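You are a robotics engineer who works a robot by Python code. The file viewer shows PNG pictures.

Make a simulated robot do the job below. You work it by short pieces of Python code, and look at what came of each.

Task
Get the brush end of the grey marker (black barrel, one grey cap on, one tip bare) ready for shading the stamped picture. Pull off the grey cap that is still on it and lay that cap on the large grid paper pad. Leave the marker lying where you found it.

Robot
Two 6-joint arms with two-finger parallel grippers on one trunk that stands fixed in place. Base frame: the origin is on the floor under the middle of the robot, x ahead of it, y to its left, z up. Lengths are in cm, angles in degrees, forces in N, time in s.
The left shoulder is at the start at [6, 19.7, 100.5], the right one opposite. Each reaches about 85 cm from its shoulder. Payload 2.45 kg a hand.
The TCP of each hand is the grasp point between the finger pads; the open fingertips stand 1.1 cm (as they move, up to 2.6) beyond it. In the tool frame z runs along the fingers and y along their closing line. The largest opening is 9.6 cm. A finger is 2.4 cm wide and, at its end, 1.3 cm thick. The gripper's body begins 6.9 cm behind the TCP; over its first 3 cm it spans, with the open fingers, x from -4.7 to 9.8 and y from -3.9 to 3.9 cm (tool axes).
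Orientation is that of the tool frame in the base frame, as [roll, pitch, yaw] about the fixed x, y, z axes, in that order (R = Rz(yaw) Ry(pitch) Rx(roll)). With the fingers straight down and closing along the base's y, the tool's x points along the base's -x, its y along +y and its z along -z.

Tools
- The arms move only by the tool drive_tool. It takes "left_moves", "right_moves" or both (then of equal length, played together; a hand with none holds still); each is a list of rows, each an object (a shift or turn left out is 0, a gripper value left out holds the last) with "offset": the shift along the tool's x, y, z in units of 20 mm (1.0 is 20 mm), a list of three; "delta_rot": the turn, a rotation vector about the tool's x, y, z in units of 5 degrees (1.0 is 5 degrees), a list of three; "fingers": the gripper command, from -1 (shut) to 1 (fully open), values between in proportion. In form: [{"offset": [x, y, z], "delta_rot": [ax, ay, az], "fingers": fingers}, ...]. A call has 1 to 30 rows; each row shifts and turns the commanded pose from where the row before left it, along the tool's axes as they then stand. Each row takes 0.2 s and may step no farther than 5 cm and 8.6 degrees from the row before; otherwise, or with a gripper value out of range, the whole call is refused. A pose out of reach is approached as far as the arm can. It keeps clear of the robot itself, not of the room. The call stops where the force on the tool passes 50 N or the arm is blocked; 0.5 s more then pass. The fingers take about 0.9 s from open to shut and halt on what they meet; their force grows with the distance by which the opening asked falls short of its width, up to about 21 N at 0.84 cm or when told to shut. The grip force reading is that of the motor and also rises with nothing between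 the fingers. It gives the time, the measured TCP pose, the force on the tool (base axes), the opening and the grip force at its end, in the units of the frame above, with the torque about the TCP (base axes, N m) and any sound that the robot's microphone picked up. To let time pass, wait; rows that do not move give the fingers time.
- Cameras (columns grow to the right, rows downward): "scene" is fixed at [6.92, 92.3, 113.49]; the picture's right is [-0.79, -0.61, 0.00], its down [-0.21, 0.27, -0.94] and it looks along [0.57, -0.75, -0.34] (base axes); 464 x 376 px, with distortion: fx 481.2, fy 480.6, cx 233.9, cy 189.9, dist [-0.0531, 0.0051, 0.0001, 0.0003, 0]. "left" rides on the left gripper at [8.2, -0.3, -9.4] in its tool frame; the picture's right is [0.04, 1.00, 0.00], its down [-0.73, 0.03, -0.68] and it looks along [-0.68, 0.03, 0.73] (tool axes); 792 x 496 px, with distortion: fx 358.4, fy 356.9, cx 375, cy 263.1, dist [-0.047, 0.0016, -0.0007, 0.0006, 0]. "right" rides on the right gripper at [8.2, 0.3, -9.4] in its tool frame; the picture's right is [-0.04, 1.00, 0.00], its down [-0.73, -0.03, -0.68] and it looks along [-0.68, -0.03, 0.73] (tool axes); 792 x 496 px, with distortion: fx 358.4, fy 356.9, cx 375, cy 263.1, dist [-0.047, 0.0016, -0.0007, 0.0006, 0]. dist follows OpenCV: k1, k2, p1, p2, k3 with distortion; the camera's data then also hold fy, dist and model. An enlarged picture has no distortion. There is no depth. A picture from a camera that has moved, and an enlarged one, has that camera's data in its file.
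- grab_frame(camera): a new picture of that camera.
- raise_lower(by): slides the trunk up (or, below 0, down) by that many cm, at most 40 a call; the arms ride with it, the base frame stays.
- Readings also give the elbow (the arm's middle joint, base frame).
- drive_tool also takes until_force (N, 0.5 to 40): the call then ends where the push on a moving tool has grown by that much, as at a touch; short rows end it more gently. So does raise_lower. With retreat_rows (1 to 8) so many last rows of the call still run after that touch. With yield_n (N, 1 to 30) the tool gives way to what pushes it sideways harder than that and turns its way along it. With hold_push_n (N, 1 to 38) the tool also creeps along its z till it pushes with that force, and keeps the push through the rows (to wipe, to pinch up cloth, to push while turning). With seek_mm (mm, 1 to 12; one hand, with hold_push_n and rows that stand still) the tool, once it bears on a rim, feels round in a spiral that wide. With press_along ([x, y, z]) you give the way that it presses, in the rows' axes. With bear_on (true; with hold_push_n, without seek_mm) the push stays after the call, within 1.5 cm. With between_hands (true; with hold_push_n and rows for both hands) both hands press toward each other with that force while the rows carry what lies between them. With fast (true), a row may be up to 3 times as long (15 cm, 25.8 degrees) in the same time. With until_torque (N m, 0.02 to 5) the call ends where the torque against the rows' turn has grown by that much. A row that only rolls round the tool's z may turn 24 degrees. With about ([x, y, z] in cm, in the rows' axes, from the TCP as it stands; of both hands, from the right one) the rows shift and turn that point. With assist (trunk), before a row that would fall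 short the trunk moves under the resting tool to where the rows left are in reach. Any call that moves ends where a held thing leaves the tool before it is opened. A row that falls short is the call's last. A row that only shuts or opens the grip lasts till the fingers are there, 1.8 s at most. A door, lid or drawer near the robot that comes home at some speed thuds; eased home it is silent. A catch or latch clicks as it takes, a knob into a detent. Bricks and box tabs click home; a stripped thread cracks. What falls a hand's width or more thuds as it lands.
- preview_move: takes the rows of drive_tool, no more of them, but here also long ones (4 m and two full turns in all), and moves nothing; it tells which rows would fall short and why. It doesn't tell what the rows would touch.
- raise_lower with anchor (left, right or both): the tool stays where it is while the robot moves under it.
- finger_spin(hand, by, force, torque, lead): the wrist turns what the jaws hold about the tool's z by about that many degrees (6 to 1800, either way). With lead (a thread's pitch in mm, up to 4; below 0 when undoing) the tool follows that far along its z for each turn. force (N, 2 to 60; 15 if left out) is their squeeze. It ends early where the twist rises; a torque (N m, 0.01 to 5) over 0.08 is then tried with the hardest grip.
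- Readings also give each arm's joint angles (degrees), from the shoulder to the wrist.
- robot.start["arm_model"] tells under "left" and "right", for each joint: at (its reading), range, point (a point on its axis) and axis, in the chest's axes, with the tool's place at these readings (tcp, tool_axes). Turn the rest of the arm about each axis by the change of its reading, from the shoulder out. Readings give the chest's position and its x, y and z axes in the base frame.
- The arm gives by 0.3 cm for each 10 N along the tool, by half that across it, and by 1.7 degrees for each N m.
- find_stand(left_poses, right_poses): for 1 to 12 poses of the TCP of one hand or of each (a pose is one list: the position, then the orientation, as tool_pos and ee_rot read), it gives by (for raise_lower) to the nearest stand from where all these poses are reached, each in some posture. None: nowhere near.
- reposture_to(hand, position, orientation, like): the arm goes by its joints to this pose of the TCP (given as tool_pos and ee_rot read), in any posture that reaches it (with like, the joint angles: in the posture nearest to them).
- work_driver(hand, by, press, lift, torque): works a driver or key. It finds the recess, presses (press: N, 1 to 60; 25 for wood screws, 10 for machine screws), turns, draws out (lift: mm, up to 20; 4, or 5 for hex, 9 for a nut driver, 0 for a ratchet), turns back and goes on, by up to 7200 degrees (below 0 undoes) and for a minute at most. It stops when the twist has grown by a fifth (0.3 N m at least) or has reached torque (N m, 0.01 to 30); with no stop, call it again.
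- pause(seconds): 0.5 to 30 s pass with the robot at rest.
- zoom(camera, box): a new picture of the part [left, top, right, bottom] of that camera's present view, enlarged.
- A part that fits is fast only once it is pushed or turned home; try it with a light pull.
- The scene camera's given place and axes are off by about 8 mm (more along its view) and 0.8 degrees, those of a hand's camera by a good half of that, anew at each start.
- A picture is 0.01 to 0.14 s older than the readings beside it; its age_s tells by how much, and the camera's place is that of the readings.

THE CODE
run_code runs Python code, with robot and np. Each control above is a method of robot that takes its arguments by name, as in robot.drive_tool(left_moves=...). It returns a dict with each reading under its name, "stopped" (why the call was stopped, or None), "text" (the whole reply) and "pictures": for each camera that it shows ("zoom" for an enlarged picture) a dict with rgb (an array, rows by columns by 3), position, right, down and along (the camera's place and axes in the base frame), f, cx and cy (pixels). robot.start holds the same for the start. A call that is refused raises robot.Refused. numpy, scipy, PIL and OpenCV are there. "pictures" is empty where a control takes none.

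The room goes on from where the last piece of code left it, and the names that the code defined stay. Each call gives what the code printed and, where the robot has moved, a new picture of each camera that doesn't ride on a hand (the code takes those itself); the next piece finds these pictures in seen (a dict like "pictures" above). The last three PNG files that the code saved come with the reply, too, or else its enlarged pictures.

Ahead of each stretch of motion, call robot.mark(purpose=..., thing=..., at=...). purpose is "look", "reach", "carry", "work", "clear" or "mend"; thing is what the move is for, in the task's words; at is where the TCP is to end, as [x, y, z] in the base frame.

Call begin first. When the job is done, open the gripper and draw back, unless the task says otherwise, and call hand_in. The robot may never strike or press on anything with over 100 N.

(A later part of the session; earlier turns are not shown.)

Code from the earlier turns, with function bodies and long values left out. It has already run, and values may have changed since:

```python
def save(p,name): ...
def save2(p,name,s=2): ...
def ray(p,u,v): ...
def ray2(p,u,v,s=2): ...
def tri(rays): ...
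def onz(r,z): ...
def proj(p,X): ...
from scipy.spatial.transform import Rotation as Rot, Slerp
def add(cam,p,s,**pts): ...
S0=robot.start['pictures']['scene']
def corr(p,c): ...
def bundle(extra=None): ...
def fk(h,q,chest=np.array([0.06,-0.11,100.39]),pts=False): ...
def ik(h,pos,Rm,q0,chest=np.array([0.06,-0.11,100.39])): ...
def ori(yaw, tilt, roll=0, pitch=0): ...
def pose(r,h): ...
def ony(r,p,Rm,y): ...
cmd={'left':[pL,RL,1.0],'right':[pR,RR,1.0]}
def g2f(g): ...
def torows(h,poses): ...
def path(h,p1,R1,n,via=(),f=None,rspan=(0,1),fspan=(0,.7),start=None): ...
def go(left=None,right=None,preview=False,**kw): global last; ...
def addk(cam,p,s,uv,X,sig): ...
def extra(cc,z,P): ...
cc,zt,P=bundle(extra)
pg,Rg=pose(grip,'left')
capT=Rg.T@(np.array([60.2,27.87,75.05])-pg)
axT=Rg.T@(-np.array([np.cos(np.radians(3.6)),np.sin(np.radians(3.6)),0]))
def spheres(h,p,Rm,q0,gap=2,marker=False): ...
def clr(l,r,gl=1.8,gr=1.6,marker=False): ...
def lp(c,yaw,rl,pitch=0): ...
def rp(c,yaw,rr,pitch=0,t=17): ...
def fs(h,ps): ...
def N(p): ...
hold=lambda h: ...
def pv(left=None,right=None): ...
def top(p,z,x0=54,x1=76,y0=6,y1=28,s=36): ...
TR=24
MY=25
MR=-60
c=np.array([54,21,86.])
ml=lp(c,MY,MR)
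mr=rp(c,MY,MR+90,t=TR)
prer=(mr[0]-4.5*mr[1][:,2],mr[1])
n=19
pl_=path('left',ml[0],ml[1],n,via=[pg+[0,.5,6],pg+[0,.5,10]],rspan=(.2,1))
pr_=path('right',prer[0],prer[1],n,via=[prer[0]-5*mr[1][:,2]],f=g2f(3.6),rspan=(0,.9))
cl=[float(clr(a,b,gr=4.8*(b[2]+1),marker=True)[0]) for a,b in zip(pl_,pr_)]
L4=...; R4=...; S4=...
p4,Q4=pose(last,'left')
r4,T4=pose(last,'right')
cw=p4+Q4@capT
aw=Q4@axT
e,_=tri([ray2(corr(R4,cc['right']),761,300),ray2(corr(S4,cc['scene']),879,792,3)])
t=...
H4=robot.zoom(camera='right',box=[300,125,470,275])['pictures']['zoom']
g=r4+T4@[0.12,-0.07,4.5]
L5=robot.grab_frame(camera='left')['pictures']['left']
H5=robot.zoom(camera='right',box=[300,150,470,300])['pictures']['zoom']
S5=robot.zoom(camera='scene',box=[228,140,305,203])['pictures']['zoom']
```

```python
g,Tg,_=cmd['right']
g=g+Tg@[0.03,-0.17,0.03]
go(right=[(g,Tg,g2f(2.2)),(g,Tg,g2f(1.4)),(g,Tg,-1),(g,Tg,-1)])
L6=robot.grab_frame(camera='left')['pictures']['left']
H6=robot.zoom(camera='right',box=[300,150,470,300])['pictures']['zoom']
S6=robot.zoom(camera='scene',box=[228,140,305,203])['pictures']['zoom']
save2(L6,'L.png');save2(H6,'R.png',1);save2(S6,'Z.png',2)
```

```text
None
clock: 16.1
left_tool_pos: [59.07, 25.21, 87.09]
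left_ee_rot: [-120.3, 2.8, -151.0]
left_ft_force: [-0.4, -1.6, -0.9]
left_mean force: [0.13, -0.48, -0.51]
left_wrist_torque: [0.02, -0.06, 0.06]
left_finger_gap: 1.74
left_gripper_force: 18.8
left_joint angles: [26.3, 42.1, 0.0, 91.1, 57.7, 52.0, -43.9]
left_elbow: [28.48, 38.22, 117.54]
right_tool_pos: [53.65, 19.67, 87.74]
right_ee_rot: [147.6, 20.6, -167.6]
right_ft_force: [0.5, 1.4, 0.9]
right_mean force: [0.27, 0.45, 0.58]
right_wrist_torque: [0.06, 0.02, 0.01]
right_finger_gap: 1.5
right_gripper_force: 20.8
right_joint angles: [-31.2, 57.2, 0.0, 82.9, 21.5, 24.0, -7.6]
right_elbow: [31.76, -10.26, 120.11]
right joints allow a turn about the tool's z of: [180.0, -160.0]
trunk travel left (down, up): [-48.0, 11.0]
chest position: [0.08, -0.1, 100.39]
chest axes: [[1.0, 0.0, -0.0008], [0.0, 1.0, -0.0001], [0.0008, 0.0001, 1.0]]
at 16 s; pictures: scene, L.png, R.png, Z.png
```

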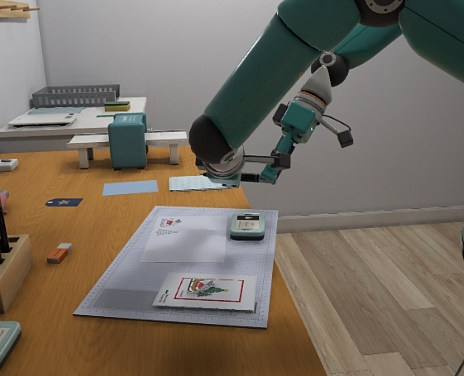

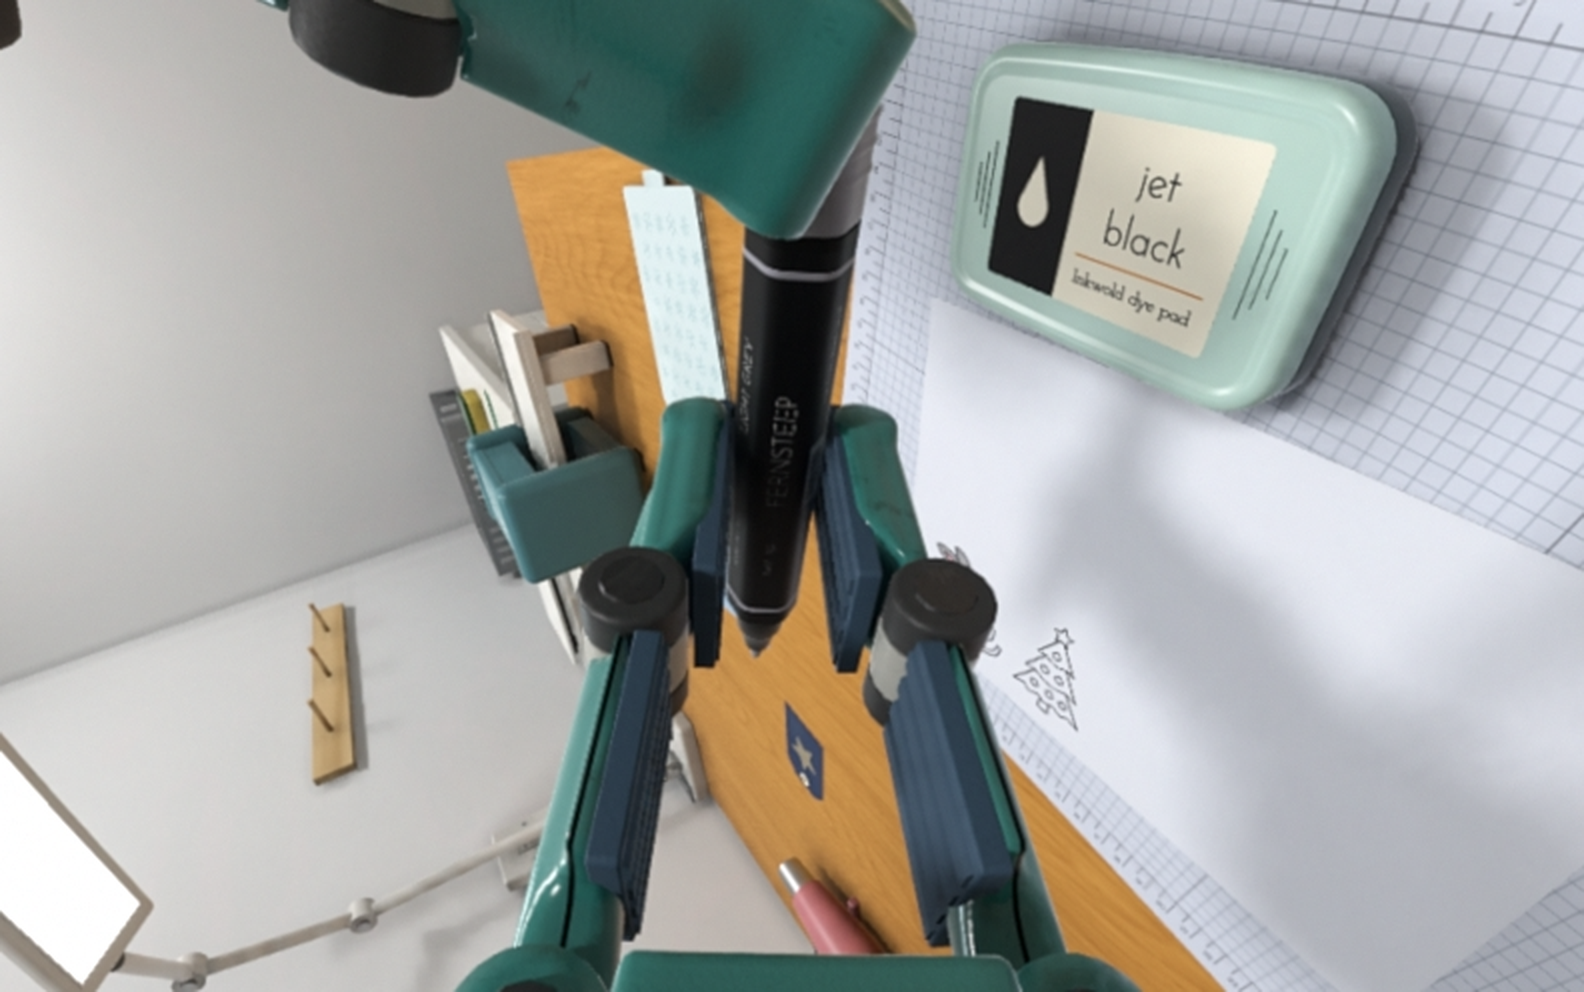

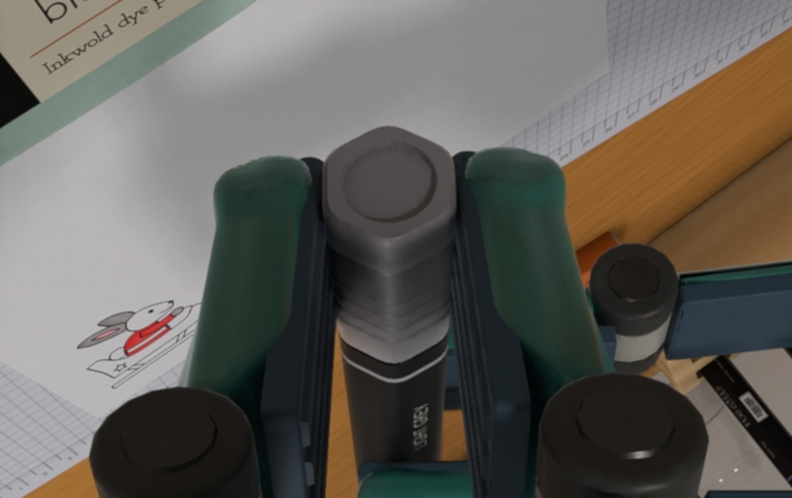

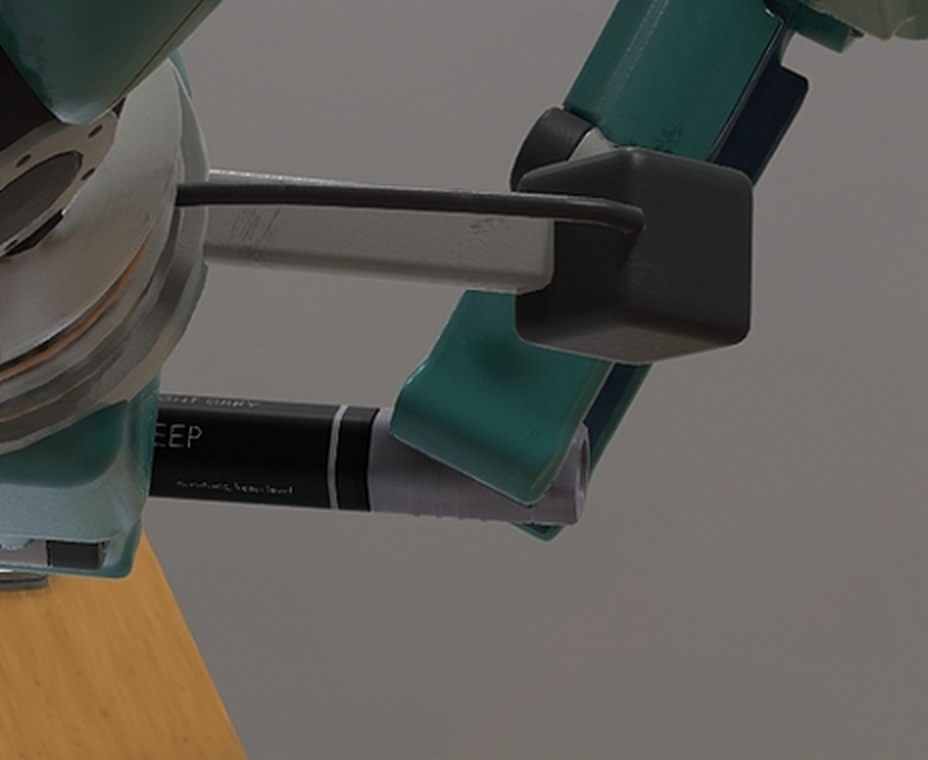

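```python
p6,Q6=pose(last,'left');r6,T6=pose(last,'right');aw=Q6@axT
capR=T6.T@(p6+Q6@capT-r6);axR=T6.T@aw;print(capR,axR)
cmd['left'][:2]=p6,Q6;cmd['right'][:2]=r6,T6
robot.mark(purpose='work',thing='grey cap',at=(r6+2.5*aw).round(1).tolist())
ds=[.06,.15,.25,.36,.48,.6]
go(left=[(p6-d*aw,Q6,-1) for d in ds],right=[(r6+d*aw,T6,-1) for d in ds])
L7=robot.grab_frame(camera='left')['pictures']['left']
S7=robot.zoom(camera='scene',box=[228,140,305,203])['pictures']['zoom']
save2(L7,'L.png',1);save2(S7,'Z.png',2)
```

```text
[-0.02791999 -0.06067219  2.18728898] [ 0.9162365  -0.00130381 -0.40063572]
None
clock: 17.8
left_tool_pos: [59.71, 25.5, 87.19]
left_ee_rot: [-120.3, 2.9, -151.0]
left_ft_force: [0.5, -1.5, -2.1]
left_wrist_torque: [0.06, -0.1, 0.04]
left_finger_gap: 1.74
left_gripper_force: 18.6
left_joint angles: [26.3, 42.6, 0.0, 89.4, 57.1, 52.5, -42.7]
left_elbow: [28.76, 37.71, 117.66]
right_tool_pos: [53.04, 19.42, 87.66]
right_ee_rot: [147.6, 20.6, -167.5]
right_ft_force: [0.3, 0.4, 2.0]
right_wrist_torque: [0.1, -0.06, 0.05]
right_finger_gap: 1.5
right_gripper_force: 21.3
right_joint angles: [-31.2, 56.3, 0.0, 85.0, 22.6, 22.9, -8.9]
right_elbow: [31.36, -10.53, 120.3]
left joints allow a turn about the tool's z of: [130.0, -210.0]
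right joints allow a turn about the tool's z of: [180.0, -160.0]
trunk travel left (down, up): [-48.0, 11.0]
chest position: [0.07, -0.1, 100.39]
chest axes: [[1.0, 0.0, -0.0007], [0.0, 1.0, -0.0001], [0.0007, 0.0001, 1.0]]
heard: pop
at 18 s; pictures: scene, L.png, Z.png
```

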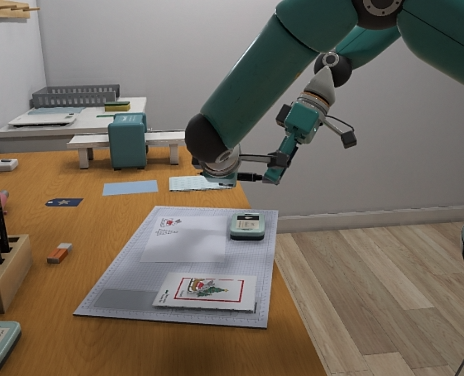

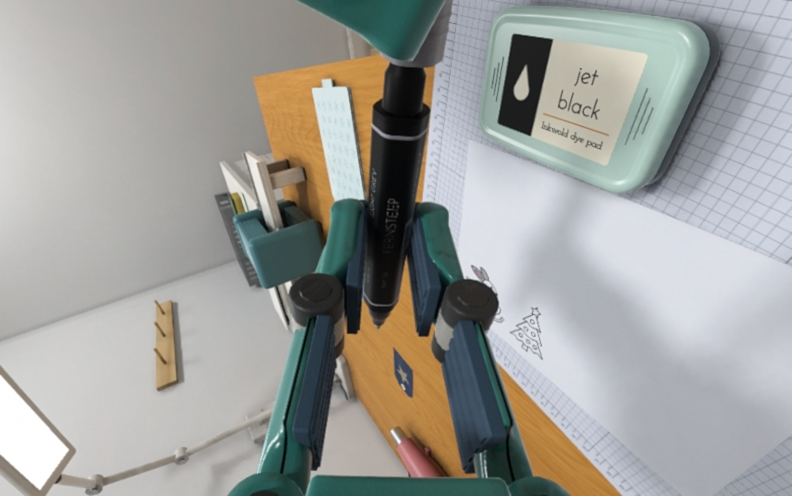

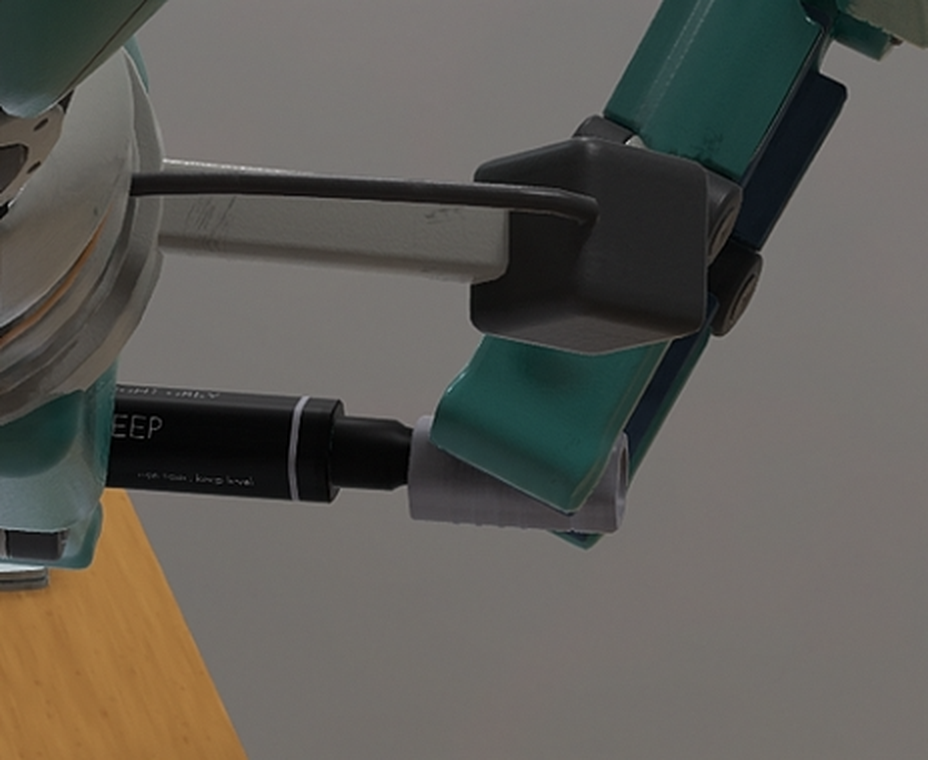

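```python
up=np.array([0,.4,1.])
ds=[.85,1.2,1.6,2.0,2.35,2.5]
go(left=[(p6-d*aw-up*.05*d,Q6,-1) for d in ds],right=[(r6+d*aw+up*.05*d,T6,-1) for d in ds])
L8=robot.grab_frame(camera='left')['pictures']['left']
H8=robot.zoom(camera='right',box=[300,150,470,300])['pictures']['zoom']
S8=robot.zoom(camera='scene',box=[220,140,305,203])['pictures']['zoom']
save2(L8,'L.png',2);save2(H8,'R.png',1);save2(S8,'Z.png',2)
```

```text
None
clock: 19.3
left_tool_pos: [61.34, 26.35, 86.9]
left_ee_rot: [-120.2, 2.6, -151.2]
left_ft_force: [-0.1, 0.5, -0.4]
left_wrist_torque: [-0.01, 0.01, 0.03]
left_finger_gap: 1.74
left_gripper_force: 19.7
left_joint angles: [26.2, 45.5, 0.0, 83.5, 55.1, 54.4, -39.4]
left_elbow: [29.84, 37.89, 116.14]
right_tool_pos: [51.37, 18.65, 87.67]
right_ee_rot: [147.7, 20.6, -167.6]
right_ft_force: [-0.2, -0.6, 0.6]
right_wrist_torque: [-0.01, -0.02, 0.02]
right_finger_gap: 1.5
right_gripper_force: 21.1
right_joint angles: [-31.7, 53.7, 0.0, 90.6, 25.1, 20.1, -11.1]
right_elbow: [30.8, -11.14, 121.55]
left joints allow a turn about the tool's z of: [130.0, -210.0]
right joints allow a turn about the tool's z of: [180.0, -160.0]
trunk travel left (down, up): [-48.0, 11.0]
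chest position: [0.08, -0.11, 100.39]
chest axes: [[1.0, -0.0001, -0.0008], [0.0001, 1.0, 0.0], [0.0008, 0.0, 1.0]]
at 19 s; pictures: scene, L.png, R.png, Z.png
```

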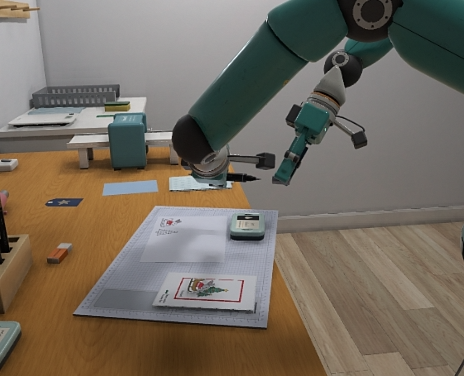

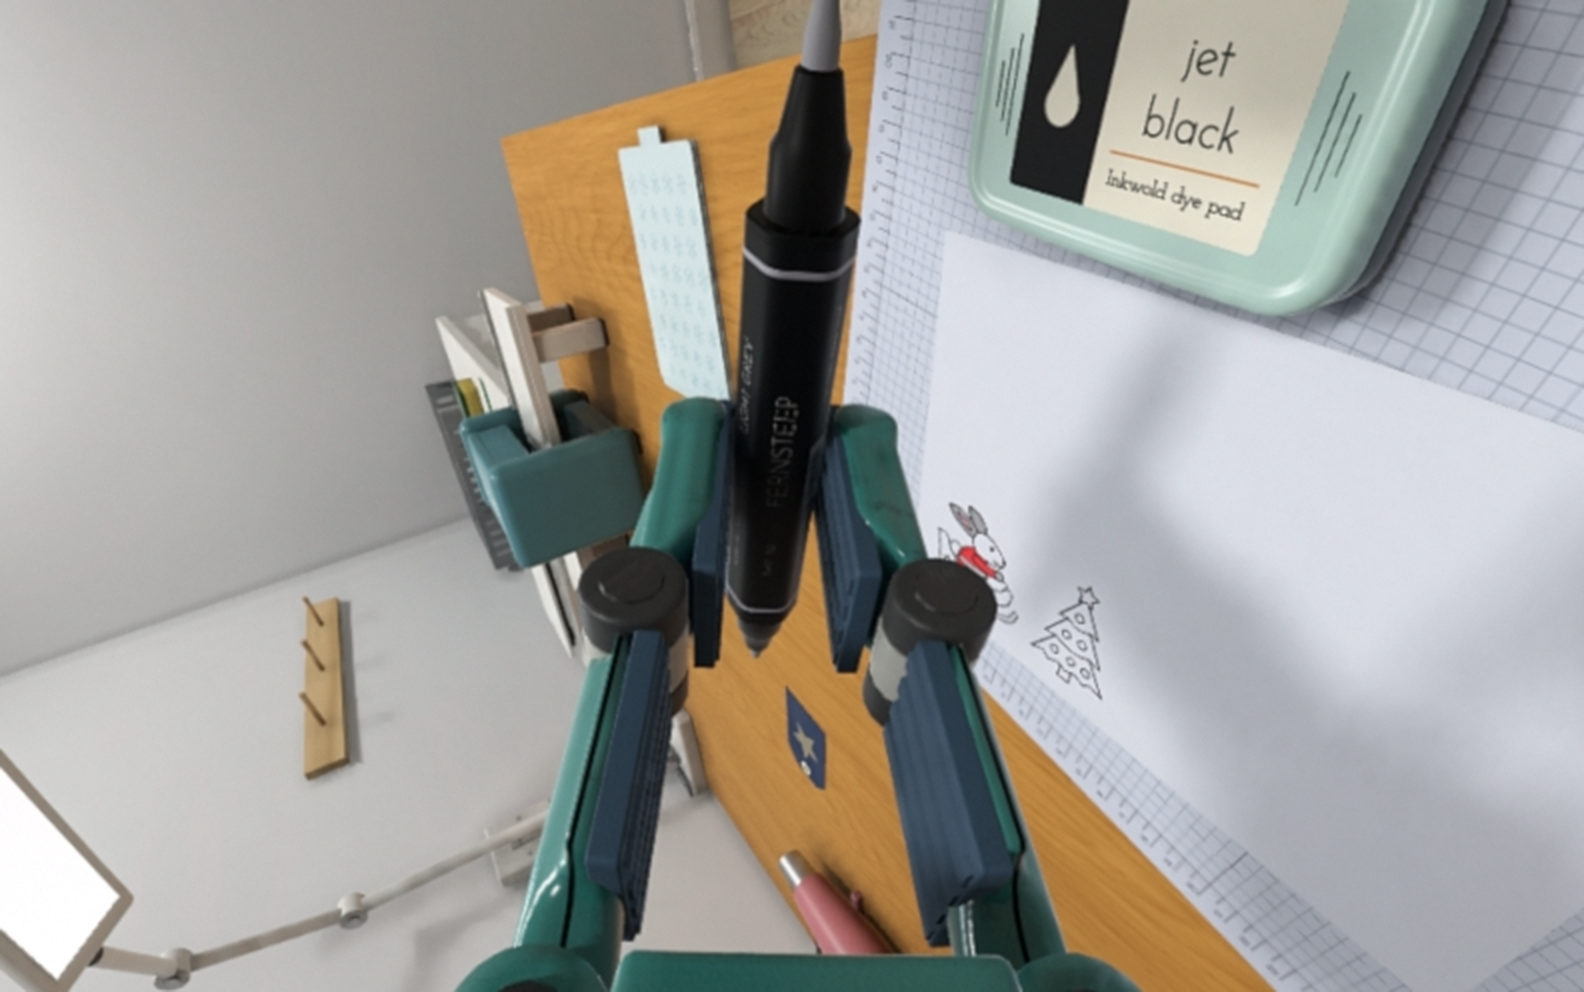

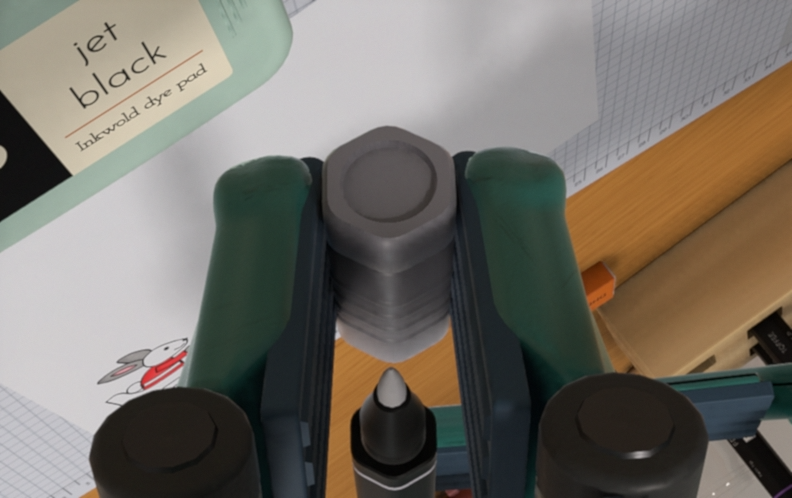

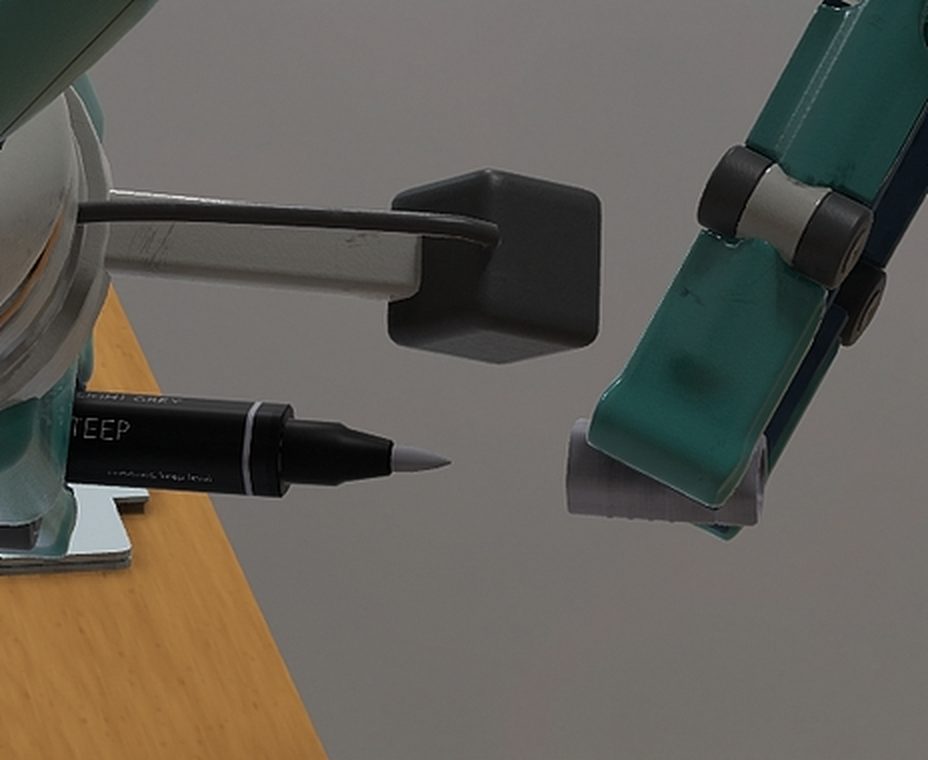

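```python
cmd['right'][:2]=pose(last,'right');capR=np.array([0,0,2.19])
spot=np.array([66.0,15.7,75.2])
place=rp(spot,50,0,t=23.8)
ps=path('right',place[0]+[0,0,2.0],place[1],15,via=[cmd['right'][0]+[2,-7,0],place[0]+[-.8,-1.5,8]])
cl=[float(clr(cmd['left'],p,marker=True)[0]) for p in ps];print(cl)
print(np.round([p[0]+p[1]@capR for p in ps],1))
t=pv(right=ps+[N((place[0]-[0,0,.3],place[1]))]);print(t)
if t.startswith('every') and min(cl)>2:
    robot.mark(purpose='carry',thing='grey cap',at=place[0].round(1).tolist())
    go(right=ps)
    R9=robot.grab_frame(camera='right')['pictures']['right']
    L9=robot.grab_frame(camera='left')['pictures']['left']
    S9=robot.zoom(camera='scene',box=[195,175,275,240])['pictures']['zoom']
    save2(L9,'L.png',1);save2(R9,'R.png',2);save2(S9,'Z.png',2)
```

```text
[2.8, 2.8, 2.8, 2.9, 3.2, 3.7, 4.6, 5.6, 6.6, 6.9, 7.1, 6.4, 5.8, 5.4, 5.3]
[[51.8 19.7 85.9]
 [52.  19.1 85.9]
 [52.5 18.2 85.8]
 [53.4 17.1 85.7]
 [54.7 16.  85.4]
 [56.4 15.3 84.9]
 [58.3 14.8 84.2]
 [60.2 14.6 83.4]
 [62.  14.6 82.4]
 [63.5 14.8 81.2]
 [64.7 15.  80.1]
 [65.4 15.3 78.9]
 [65.8 15.5 78. ]
 [66.  15.7 77.4]
 [66.  15.7 77.2]]
every row is in reach
None
clock: 22.7
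left_tool_pos: [61.3, 26.29, 86.94]
left_ee_rot: [-120.3, 2.7, -151.1]
left_ft_force: [-0.3, -0.4, -0.5]
left_wrist_torque: [0.0, -0.01, 0.0]
left_finger_gap: 1.74
left_gripper_force: 19.0
left_joint angles: [26.2, 45.4, 0.0, 83.6, 55.2, 54.3, -39.4]
left_elbow: [29.64, 37.94, 116.14]
right_tool_pos: [65.33, 15.07, 79.22]
right_ee_rot: [179.9, 24.1, -130.3]
right_ft_force: [0.0, 0.1, 0.7]
right_wrist_torque: [0.01, 0.03, -0.01]
right_finger_gap: 1.5
right_gripper_force: 20.8
right_joint angles: [-25.8, 80.2, 0.0, 42.6, -10.8, 44.4, -19.7]
right_elbow: [36.23, -6.43, 107.84]
right joints allow a turn about the tool's z of: [190.0, -150.0]
trunk travel left (down, up): [-48.0, 11.0]
chest position: [0.08, -0.11, 100.39]
chest axes: [[1.0, 0.0, -0.0008], [0.0, 1.0, 0.0], [0.0008, 0.0, 1.0]]
at 23 s; pictures: scene, L.png, R.png, Z.png
```

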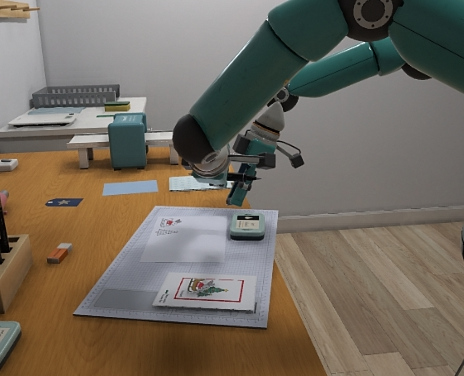

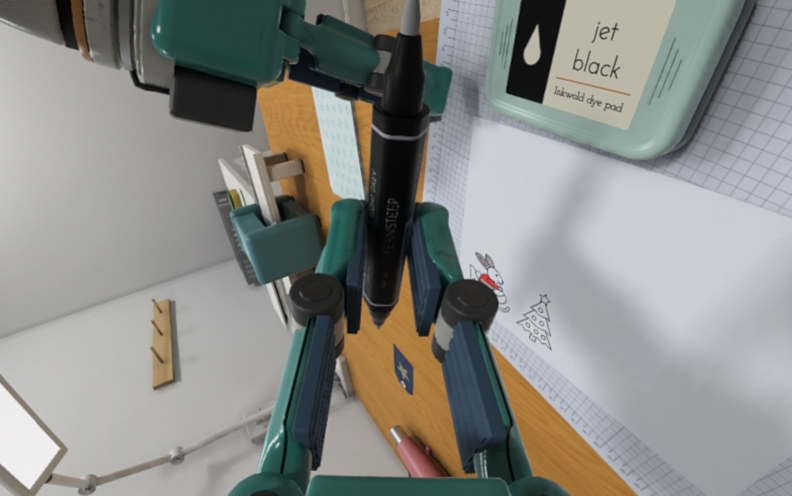

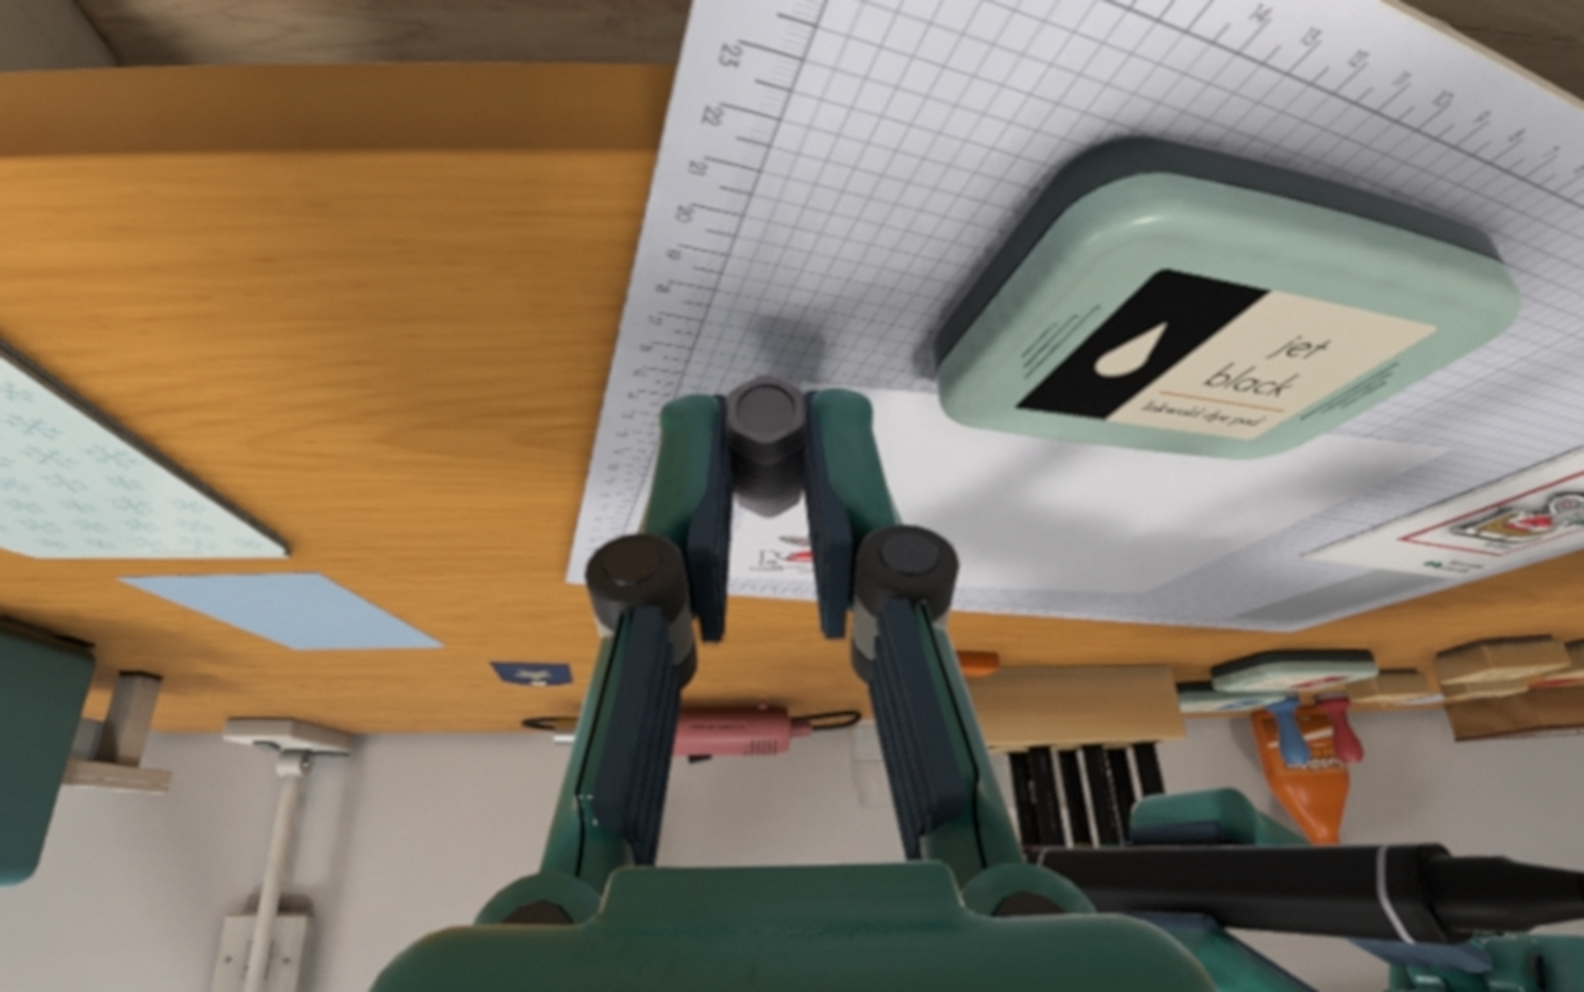

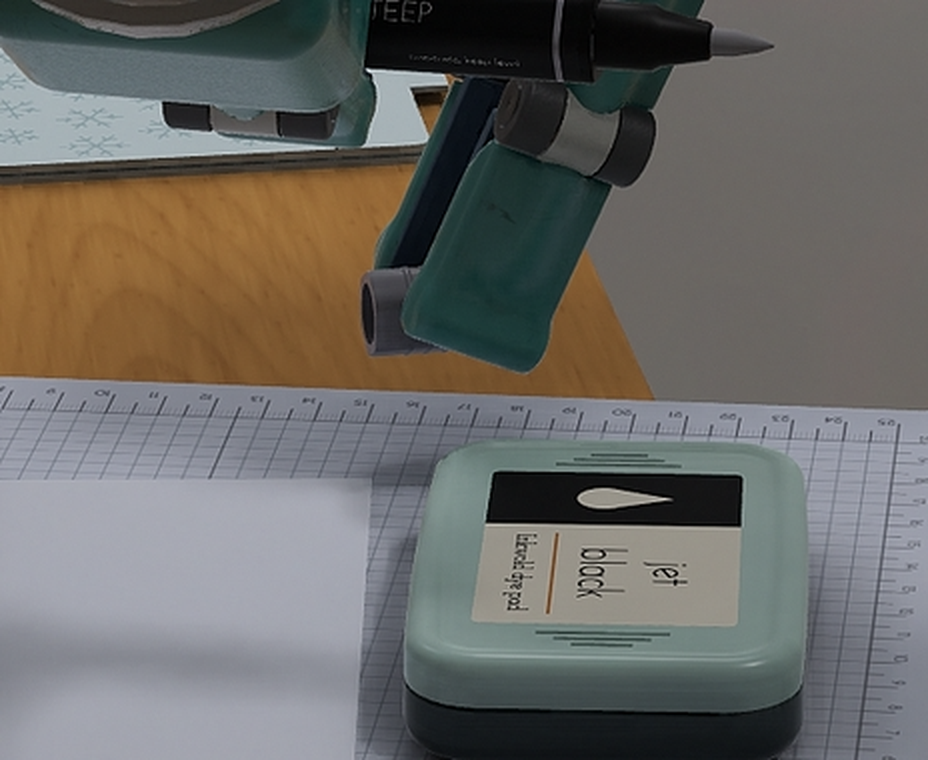

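```python
r9,T9=pose(last,'right');cmd['right'][:2]=r9,T9
go(right=[(r9+[0,0,-d],T9,-1) for d in (.3,.75,1.2,1.5,1.7,1.85,1.97,2.08,2.18,2.28)],until_force=2.5)
print(cmd['right'][0]+cmd['right'][1]@capR)
H10=robot.zoom(camera='right',box=[280,150,500,290])['pictures']['zoom']
L10=robot.zoom(camera='left',box=[390,40,540,150])['pictures']['zoom']
S10=robot.zoom(camera='scene',box=[195,175,275,240])['pictures']['zoom']
save2(L10,'L.png',1);save2(H10,'R.png',2);save2(S10,'Z.png',2)
```

```text
stopped in row 10 (right hand): the force on the tool changed by as much as was asked; the commanded pose now lies on the row's line, as far along as the tool got
clock: 25.3
left_tool_pos: [61.29, 26.29, 86.94]
left_ee_rot: [-120.3, 2.7, -151.1]
left_ft_force: [0.0, 0.3, -0.4]
left_wrist_torque: [0.01, 0.0, -0.02]
left_finger_gap: 1.74
left_gripper_force: 19.0
left_joint angles: [26.2, 45.4, 0.0, 83.7, 55.2, 54.3, -39.4]
left_elbow: [29.64, 37.94, 116.14]
right_tool_pos: [65.44, 15.06, 77.23]
right_ee_rot: [179.8, 24.1, -130.4]
right_ft_force: [0.1, 0.2, 2.0]
right_wrist_torque: [-0.03, -0.01, 0.0]
right_finger_gap: 1.5
right_gripper_force: 21.3
right_joint angles: [-25.2, 82.4, 0.0, 41.7, -10.8, 43.0, -20.1]
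right_elbow: [36.36, -6.9, 106.41]
right joints allow a turn about the tool's z of: [190.0, -150.0]
trunk travel left (down, up): [-48.0, 11.0]
chest position: [0.07, -0.11, 100.39]
chest axes: [[1.0, 0.0, -0.0007], [0.0, 1.0, 0.0], [0.0007, 0.0, 1.0]]
stopped in row 10 (right hand): the force on the tool changed by as much as was asked; the commanded pose now lies on the row's line, as far along as the tool got
[66.01375201 15.74595126 75.23090533]
at 25 s; pictures: scene, L.png, R.png, Z.png
```

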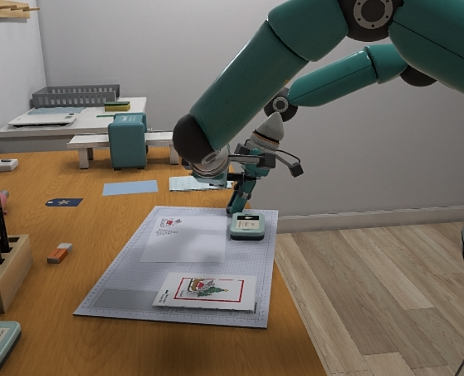

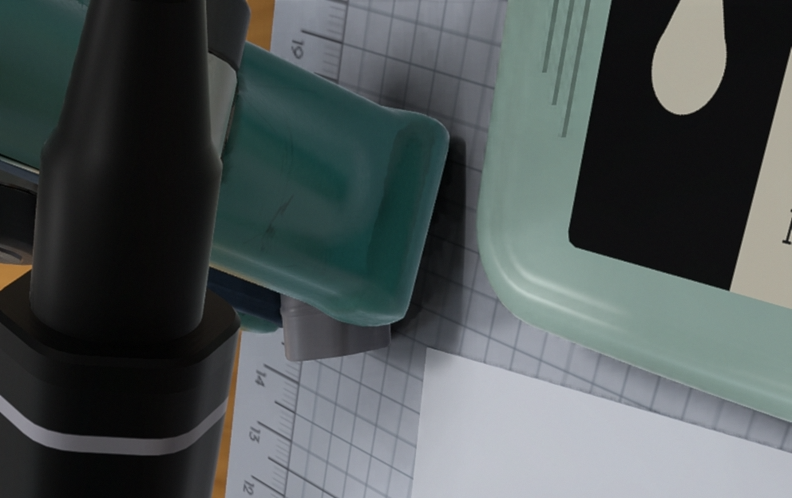

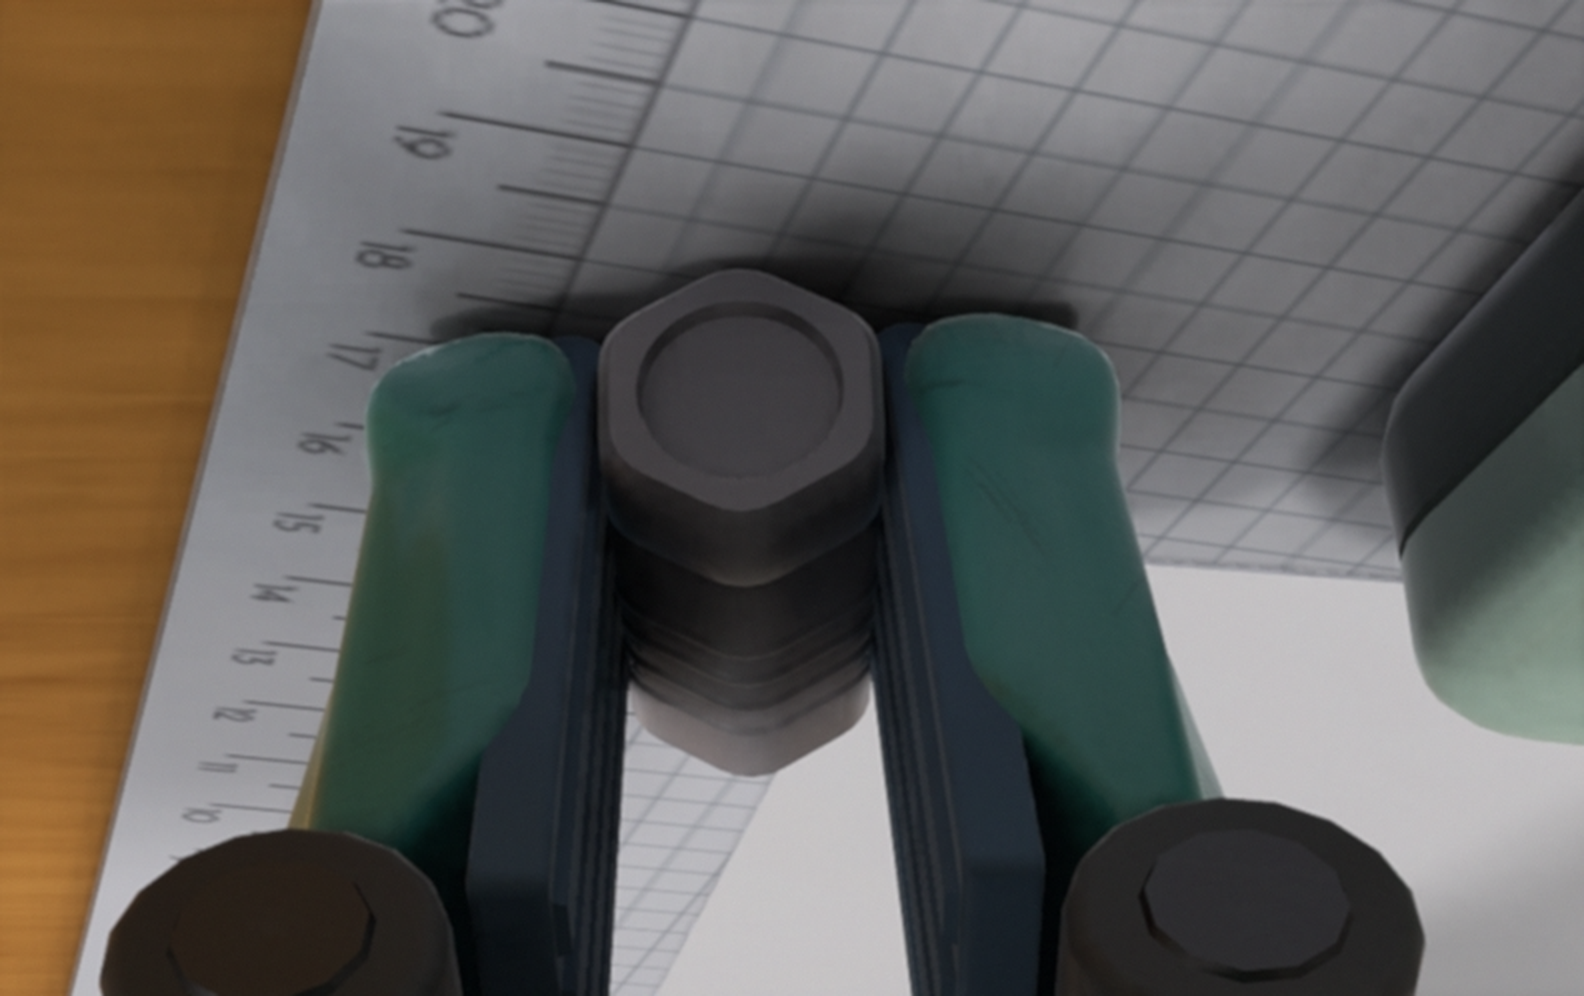

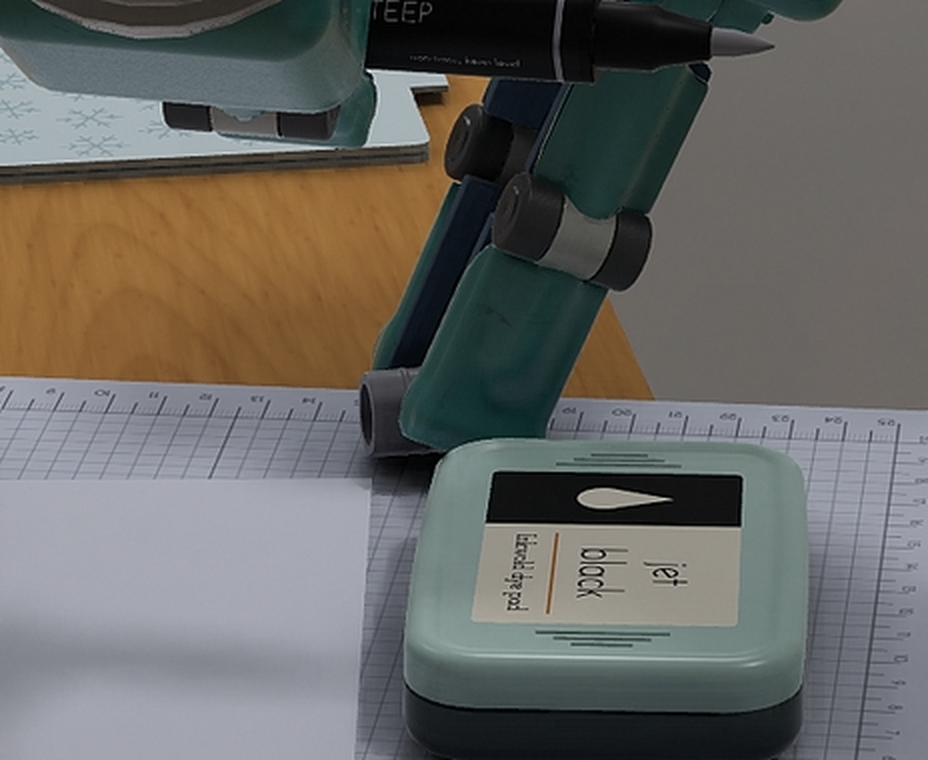

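```python
r10,T10,_=cmd['right']
rest=np.array([54,1.,90])
robot.mark(purpose='clear',thing='grey cap',at=rest.tolist())
go(right=[(r10+[0,0,z],T10,g2f(gp)) for z,gp in ((.02,1.9),(.06,2.4),(.12,2.9),(.15,2.9))])
H11=robot.zoom(camera='right',box=[280,150,500,290])['pictures']['zoom']
S11=robot.zoom(camera='scene',box=[195,175,275,240])['pictures']['zoom']
save2(H11,'R.png',1);save2(S11,'Z.png',2)
```

```text
None
clock: 27.4
left_tool_pos: [61.3, 26.3, 86.94]
left_ee_rot: [-120.3, 2.7, -151.1]
left_ft_force: [0.1, -1.2, -0.3]
left_wrist_torque: [0.0, -0.02, 0.04]
left_finger_gap: 1.74
left_gripper_force: 19.9
left_joint angles: [26.2, 45.4, 0.0, 83.6, 55.2, 54.3, -39.4]
left_elbow: [29.64, 37.94, 116.14]
right_tool_pos: [65.43, 15.09, 77.41]
right_ee_rot: [-179.6, 24.0, -130.2]
right_ft_force: [-0.1, 0.5, -0.2]
right_wrist_torque: [0.01, -0.02, 0.01]
right_finger_gap: 2.93
right_gripper_force: 0.1
right_joint angles: [-25.4, 82.2, 0.0, 42.0, -11.5, 43.0, -19.5]
right_elbow: [36.39, -6.16, 106.69]
right joints allow a turn about the tool's z of: [190.0, -150.0]
trunk travel left (down, up): [-48.0, 11.0]
chest position: [0.08, -0.11, 100.39]
chest axes: [[1.0, 0.0, -0.0008], [0.0, 1.0, 0.0], [0.0008, 0.0, 1.0]]
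at 27 s; pictures: scene, R.png, Z.png
```

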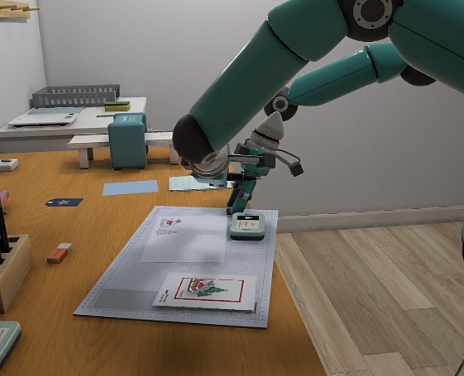

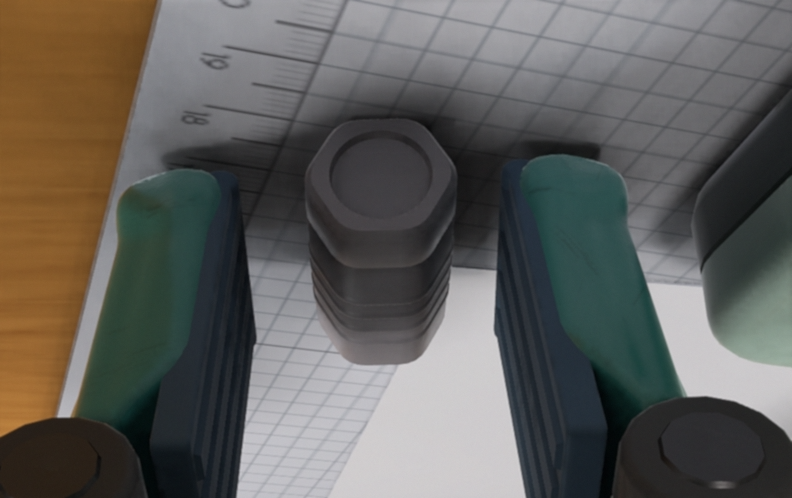

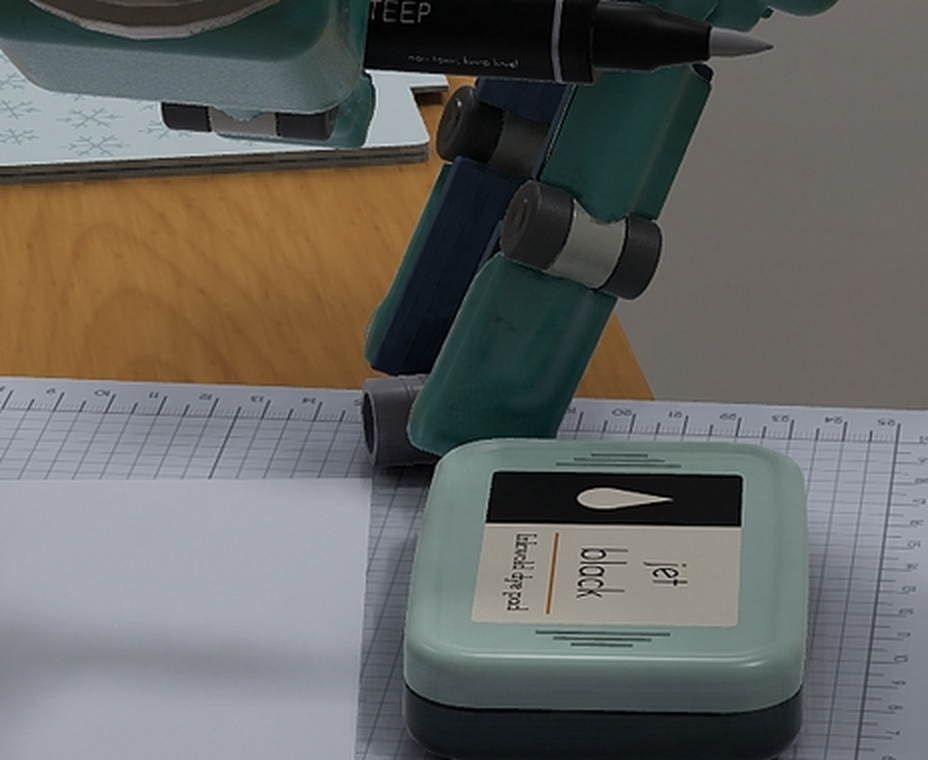

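```python
r11,T11,_=cmd['right']
ps=path('right',rest,T11,11,via=[r11-9*T11[:,2]],f=1.0,fspan=(.4,1))
cl=[float(clr(cmd['left'],p,gr=4.8*(p[2]+1),marker=True)[0]) for p in ps];print(cl)
cmd['left'][:2]=pose(last,'left')
back=path('left',pg+[0,0,1.8],Rg,15,via=[pg+[0,0,9]],rspan=(0,.9))
cl2=[float(clr(p,ps[-1],gr=9.6,marker=True)[0]) for p in back];print(cl2)
print(np.round([a[0]+a[1]@(capT+1.3*axT) for a in back],1))
t=pv(right=ps);print(t)
if t.startswith('every') and min(cl+cl2)>3:
    go(right=ps)
    t=pv(left=back);print(t)
    if not last['stopped'] and t.startswith('every'):
        robot.mark(purpose='carry',thing='grey marker',at=pg.round(1).tolist())
        go(left=back)
    L12=robot.grab_frame(camera='left')['pictures']['left']
    S12=robot.zoom(camera='scene',box=[160,195,235,250])['pictures']['zoom']
    save2(L12,'L.png',2);save2(S12,'Z.png',3)
```

```text
[5.4, 5.9, 7.1, 7.8, 8.7, 9.6, 11.1, 12.9, 14.5, 15.4, 15.7]
[15.8, 16.2, 16.7, 17.5, 18.4, 19.5, 20.6, 21.2, 20.8, 20.4, 20.1, 19.8, 19.6, 19.6, 19.6]
[[55.2 21.5 85.8]
 [55.5 21.8 85.6]
 [55.8 22.2 85.3]
 [56.4 22.8 84.8]
 [57.  23.5 84.2]
 [57.5 24.2 83.4]
 [58.1 25.  82.4]
 [58.4 25.8 81.4]
 [58.7 26.4 80.3]
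 [58.8 26.9 79.4]
 [58.9 27.3 78.5]
 [58.9 27.6 77.8]
 [58.9 27.7 77.3]
 [58.9 27.8 77. ]
 [58.9 27.8 76.9]]
every row is in reach
None
clock: 29.9
left_tool_pos: [61.29, 26.29, 86.95]
left_ee_rot: [-120.3, 2.7, -151.1]
left_ft_force: [-0.6, -0.1, -0.1]
left_wrist_torque: [-0.02, 0.0, 0.01]
left_finger_gap: 1.74
left_gripper_force: 19.5
left_joint angles: [26.2, 45.4, 0.0, 83.6, 55.2, 54.3, -39.4]
left_elbow: [29.64, 37.94, 116.14]
right_tool_pos: [54.12, 1.02, 90.35]
right_ee_rot: [-179.9, 24.0, -130.1]
right_ft_force: [0.3, 0.4, 0.2]
right_wrist_torque: [0.03, 0.02, 0.0]
right_finger_gap: 9.58
right_gripper_force: 0.1
right_joint angles: [-21.5, 38.9, 0.0, 99.7, -14.3, 28.3, -19.3]
right_elbow: [28.22, -19.78, 125.83]
right joints allow a turn about the tool's z of: [190.0, -150.0]
trunk travel left (down, up): [-48.0, 11.0]
chest position: [0.06, -0.11, 100.39]
chest axes: [[1.0, 0.0, -0.0006], [0.0, 1.0, 0.0], [0.0006, 0.0, 1.0]]
every row is in reach
None
clock: 33.2
left_tool_pos: [66.56, 28.24, 78.96]
left_ee_rot: [-179.8, 4.9, -176.5]
left_ft_force: [0.5, 0.2, 0.0]
left_wrist_torque: [0.0, -0.02, -0.01]
left_finger_gap: 1.74
left_gripper_force: 19.2
left_joint angles: [7.4, 63.6, 0.0, 50.0, -22.2, 60.5, 5.1]
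left_elbow: [37.22, 27.78, 110.01]
right_tool_pos: [54.1, 1.01, 90.32]
right_ee_rot: [-180.0, 23.9, -130.2]
right_ft_force: [-0.2, -0.1, 0.2]
right_wrist_torque: [0.01, -0.01, -0.02]
right_finger_gap: 9.58
right_gripper_force: 0.1
right_joint angles: [-21.5, 38.9, 0.0, 99.7, -14.2, 28.4, -19.3]
right_elbow: [28.22, -19.78, 125.83]
left joints allow a turn about the tool's z of: [170.0, -160.0]
trunk travel left (down, up): [-48.0, 11.0]
chest position: [0.08, -0.11, 100.39]
chest axes: [[1.0, 0.0, -0.0008], [0.0, 1.0, 0.0], [0.0008, 0.0, 1.0]]
at 33 s; pictures: scene, L.png, Z.png
```

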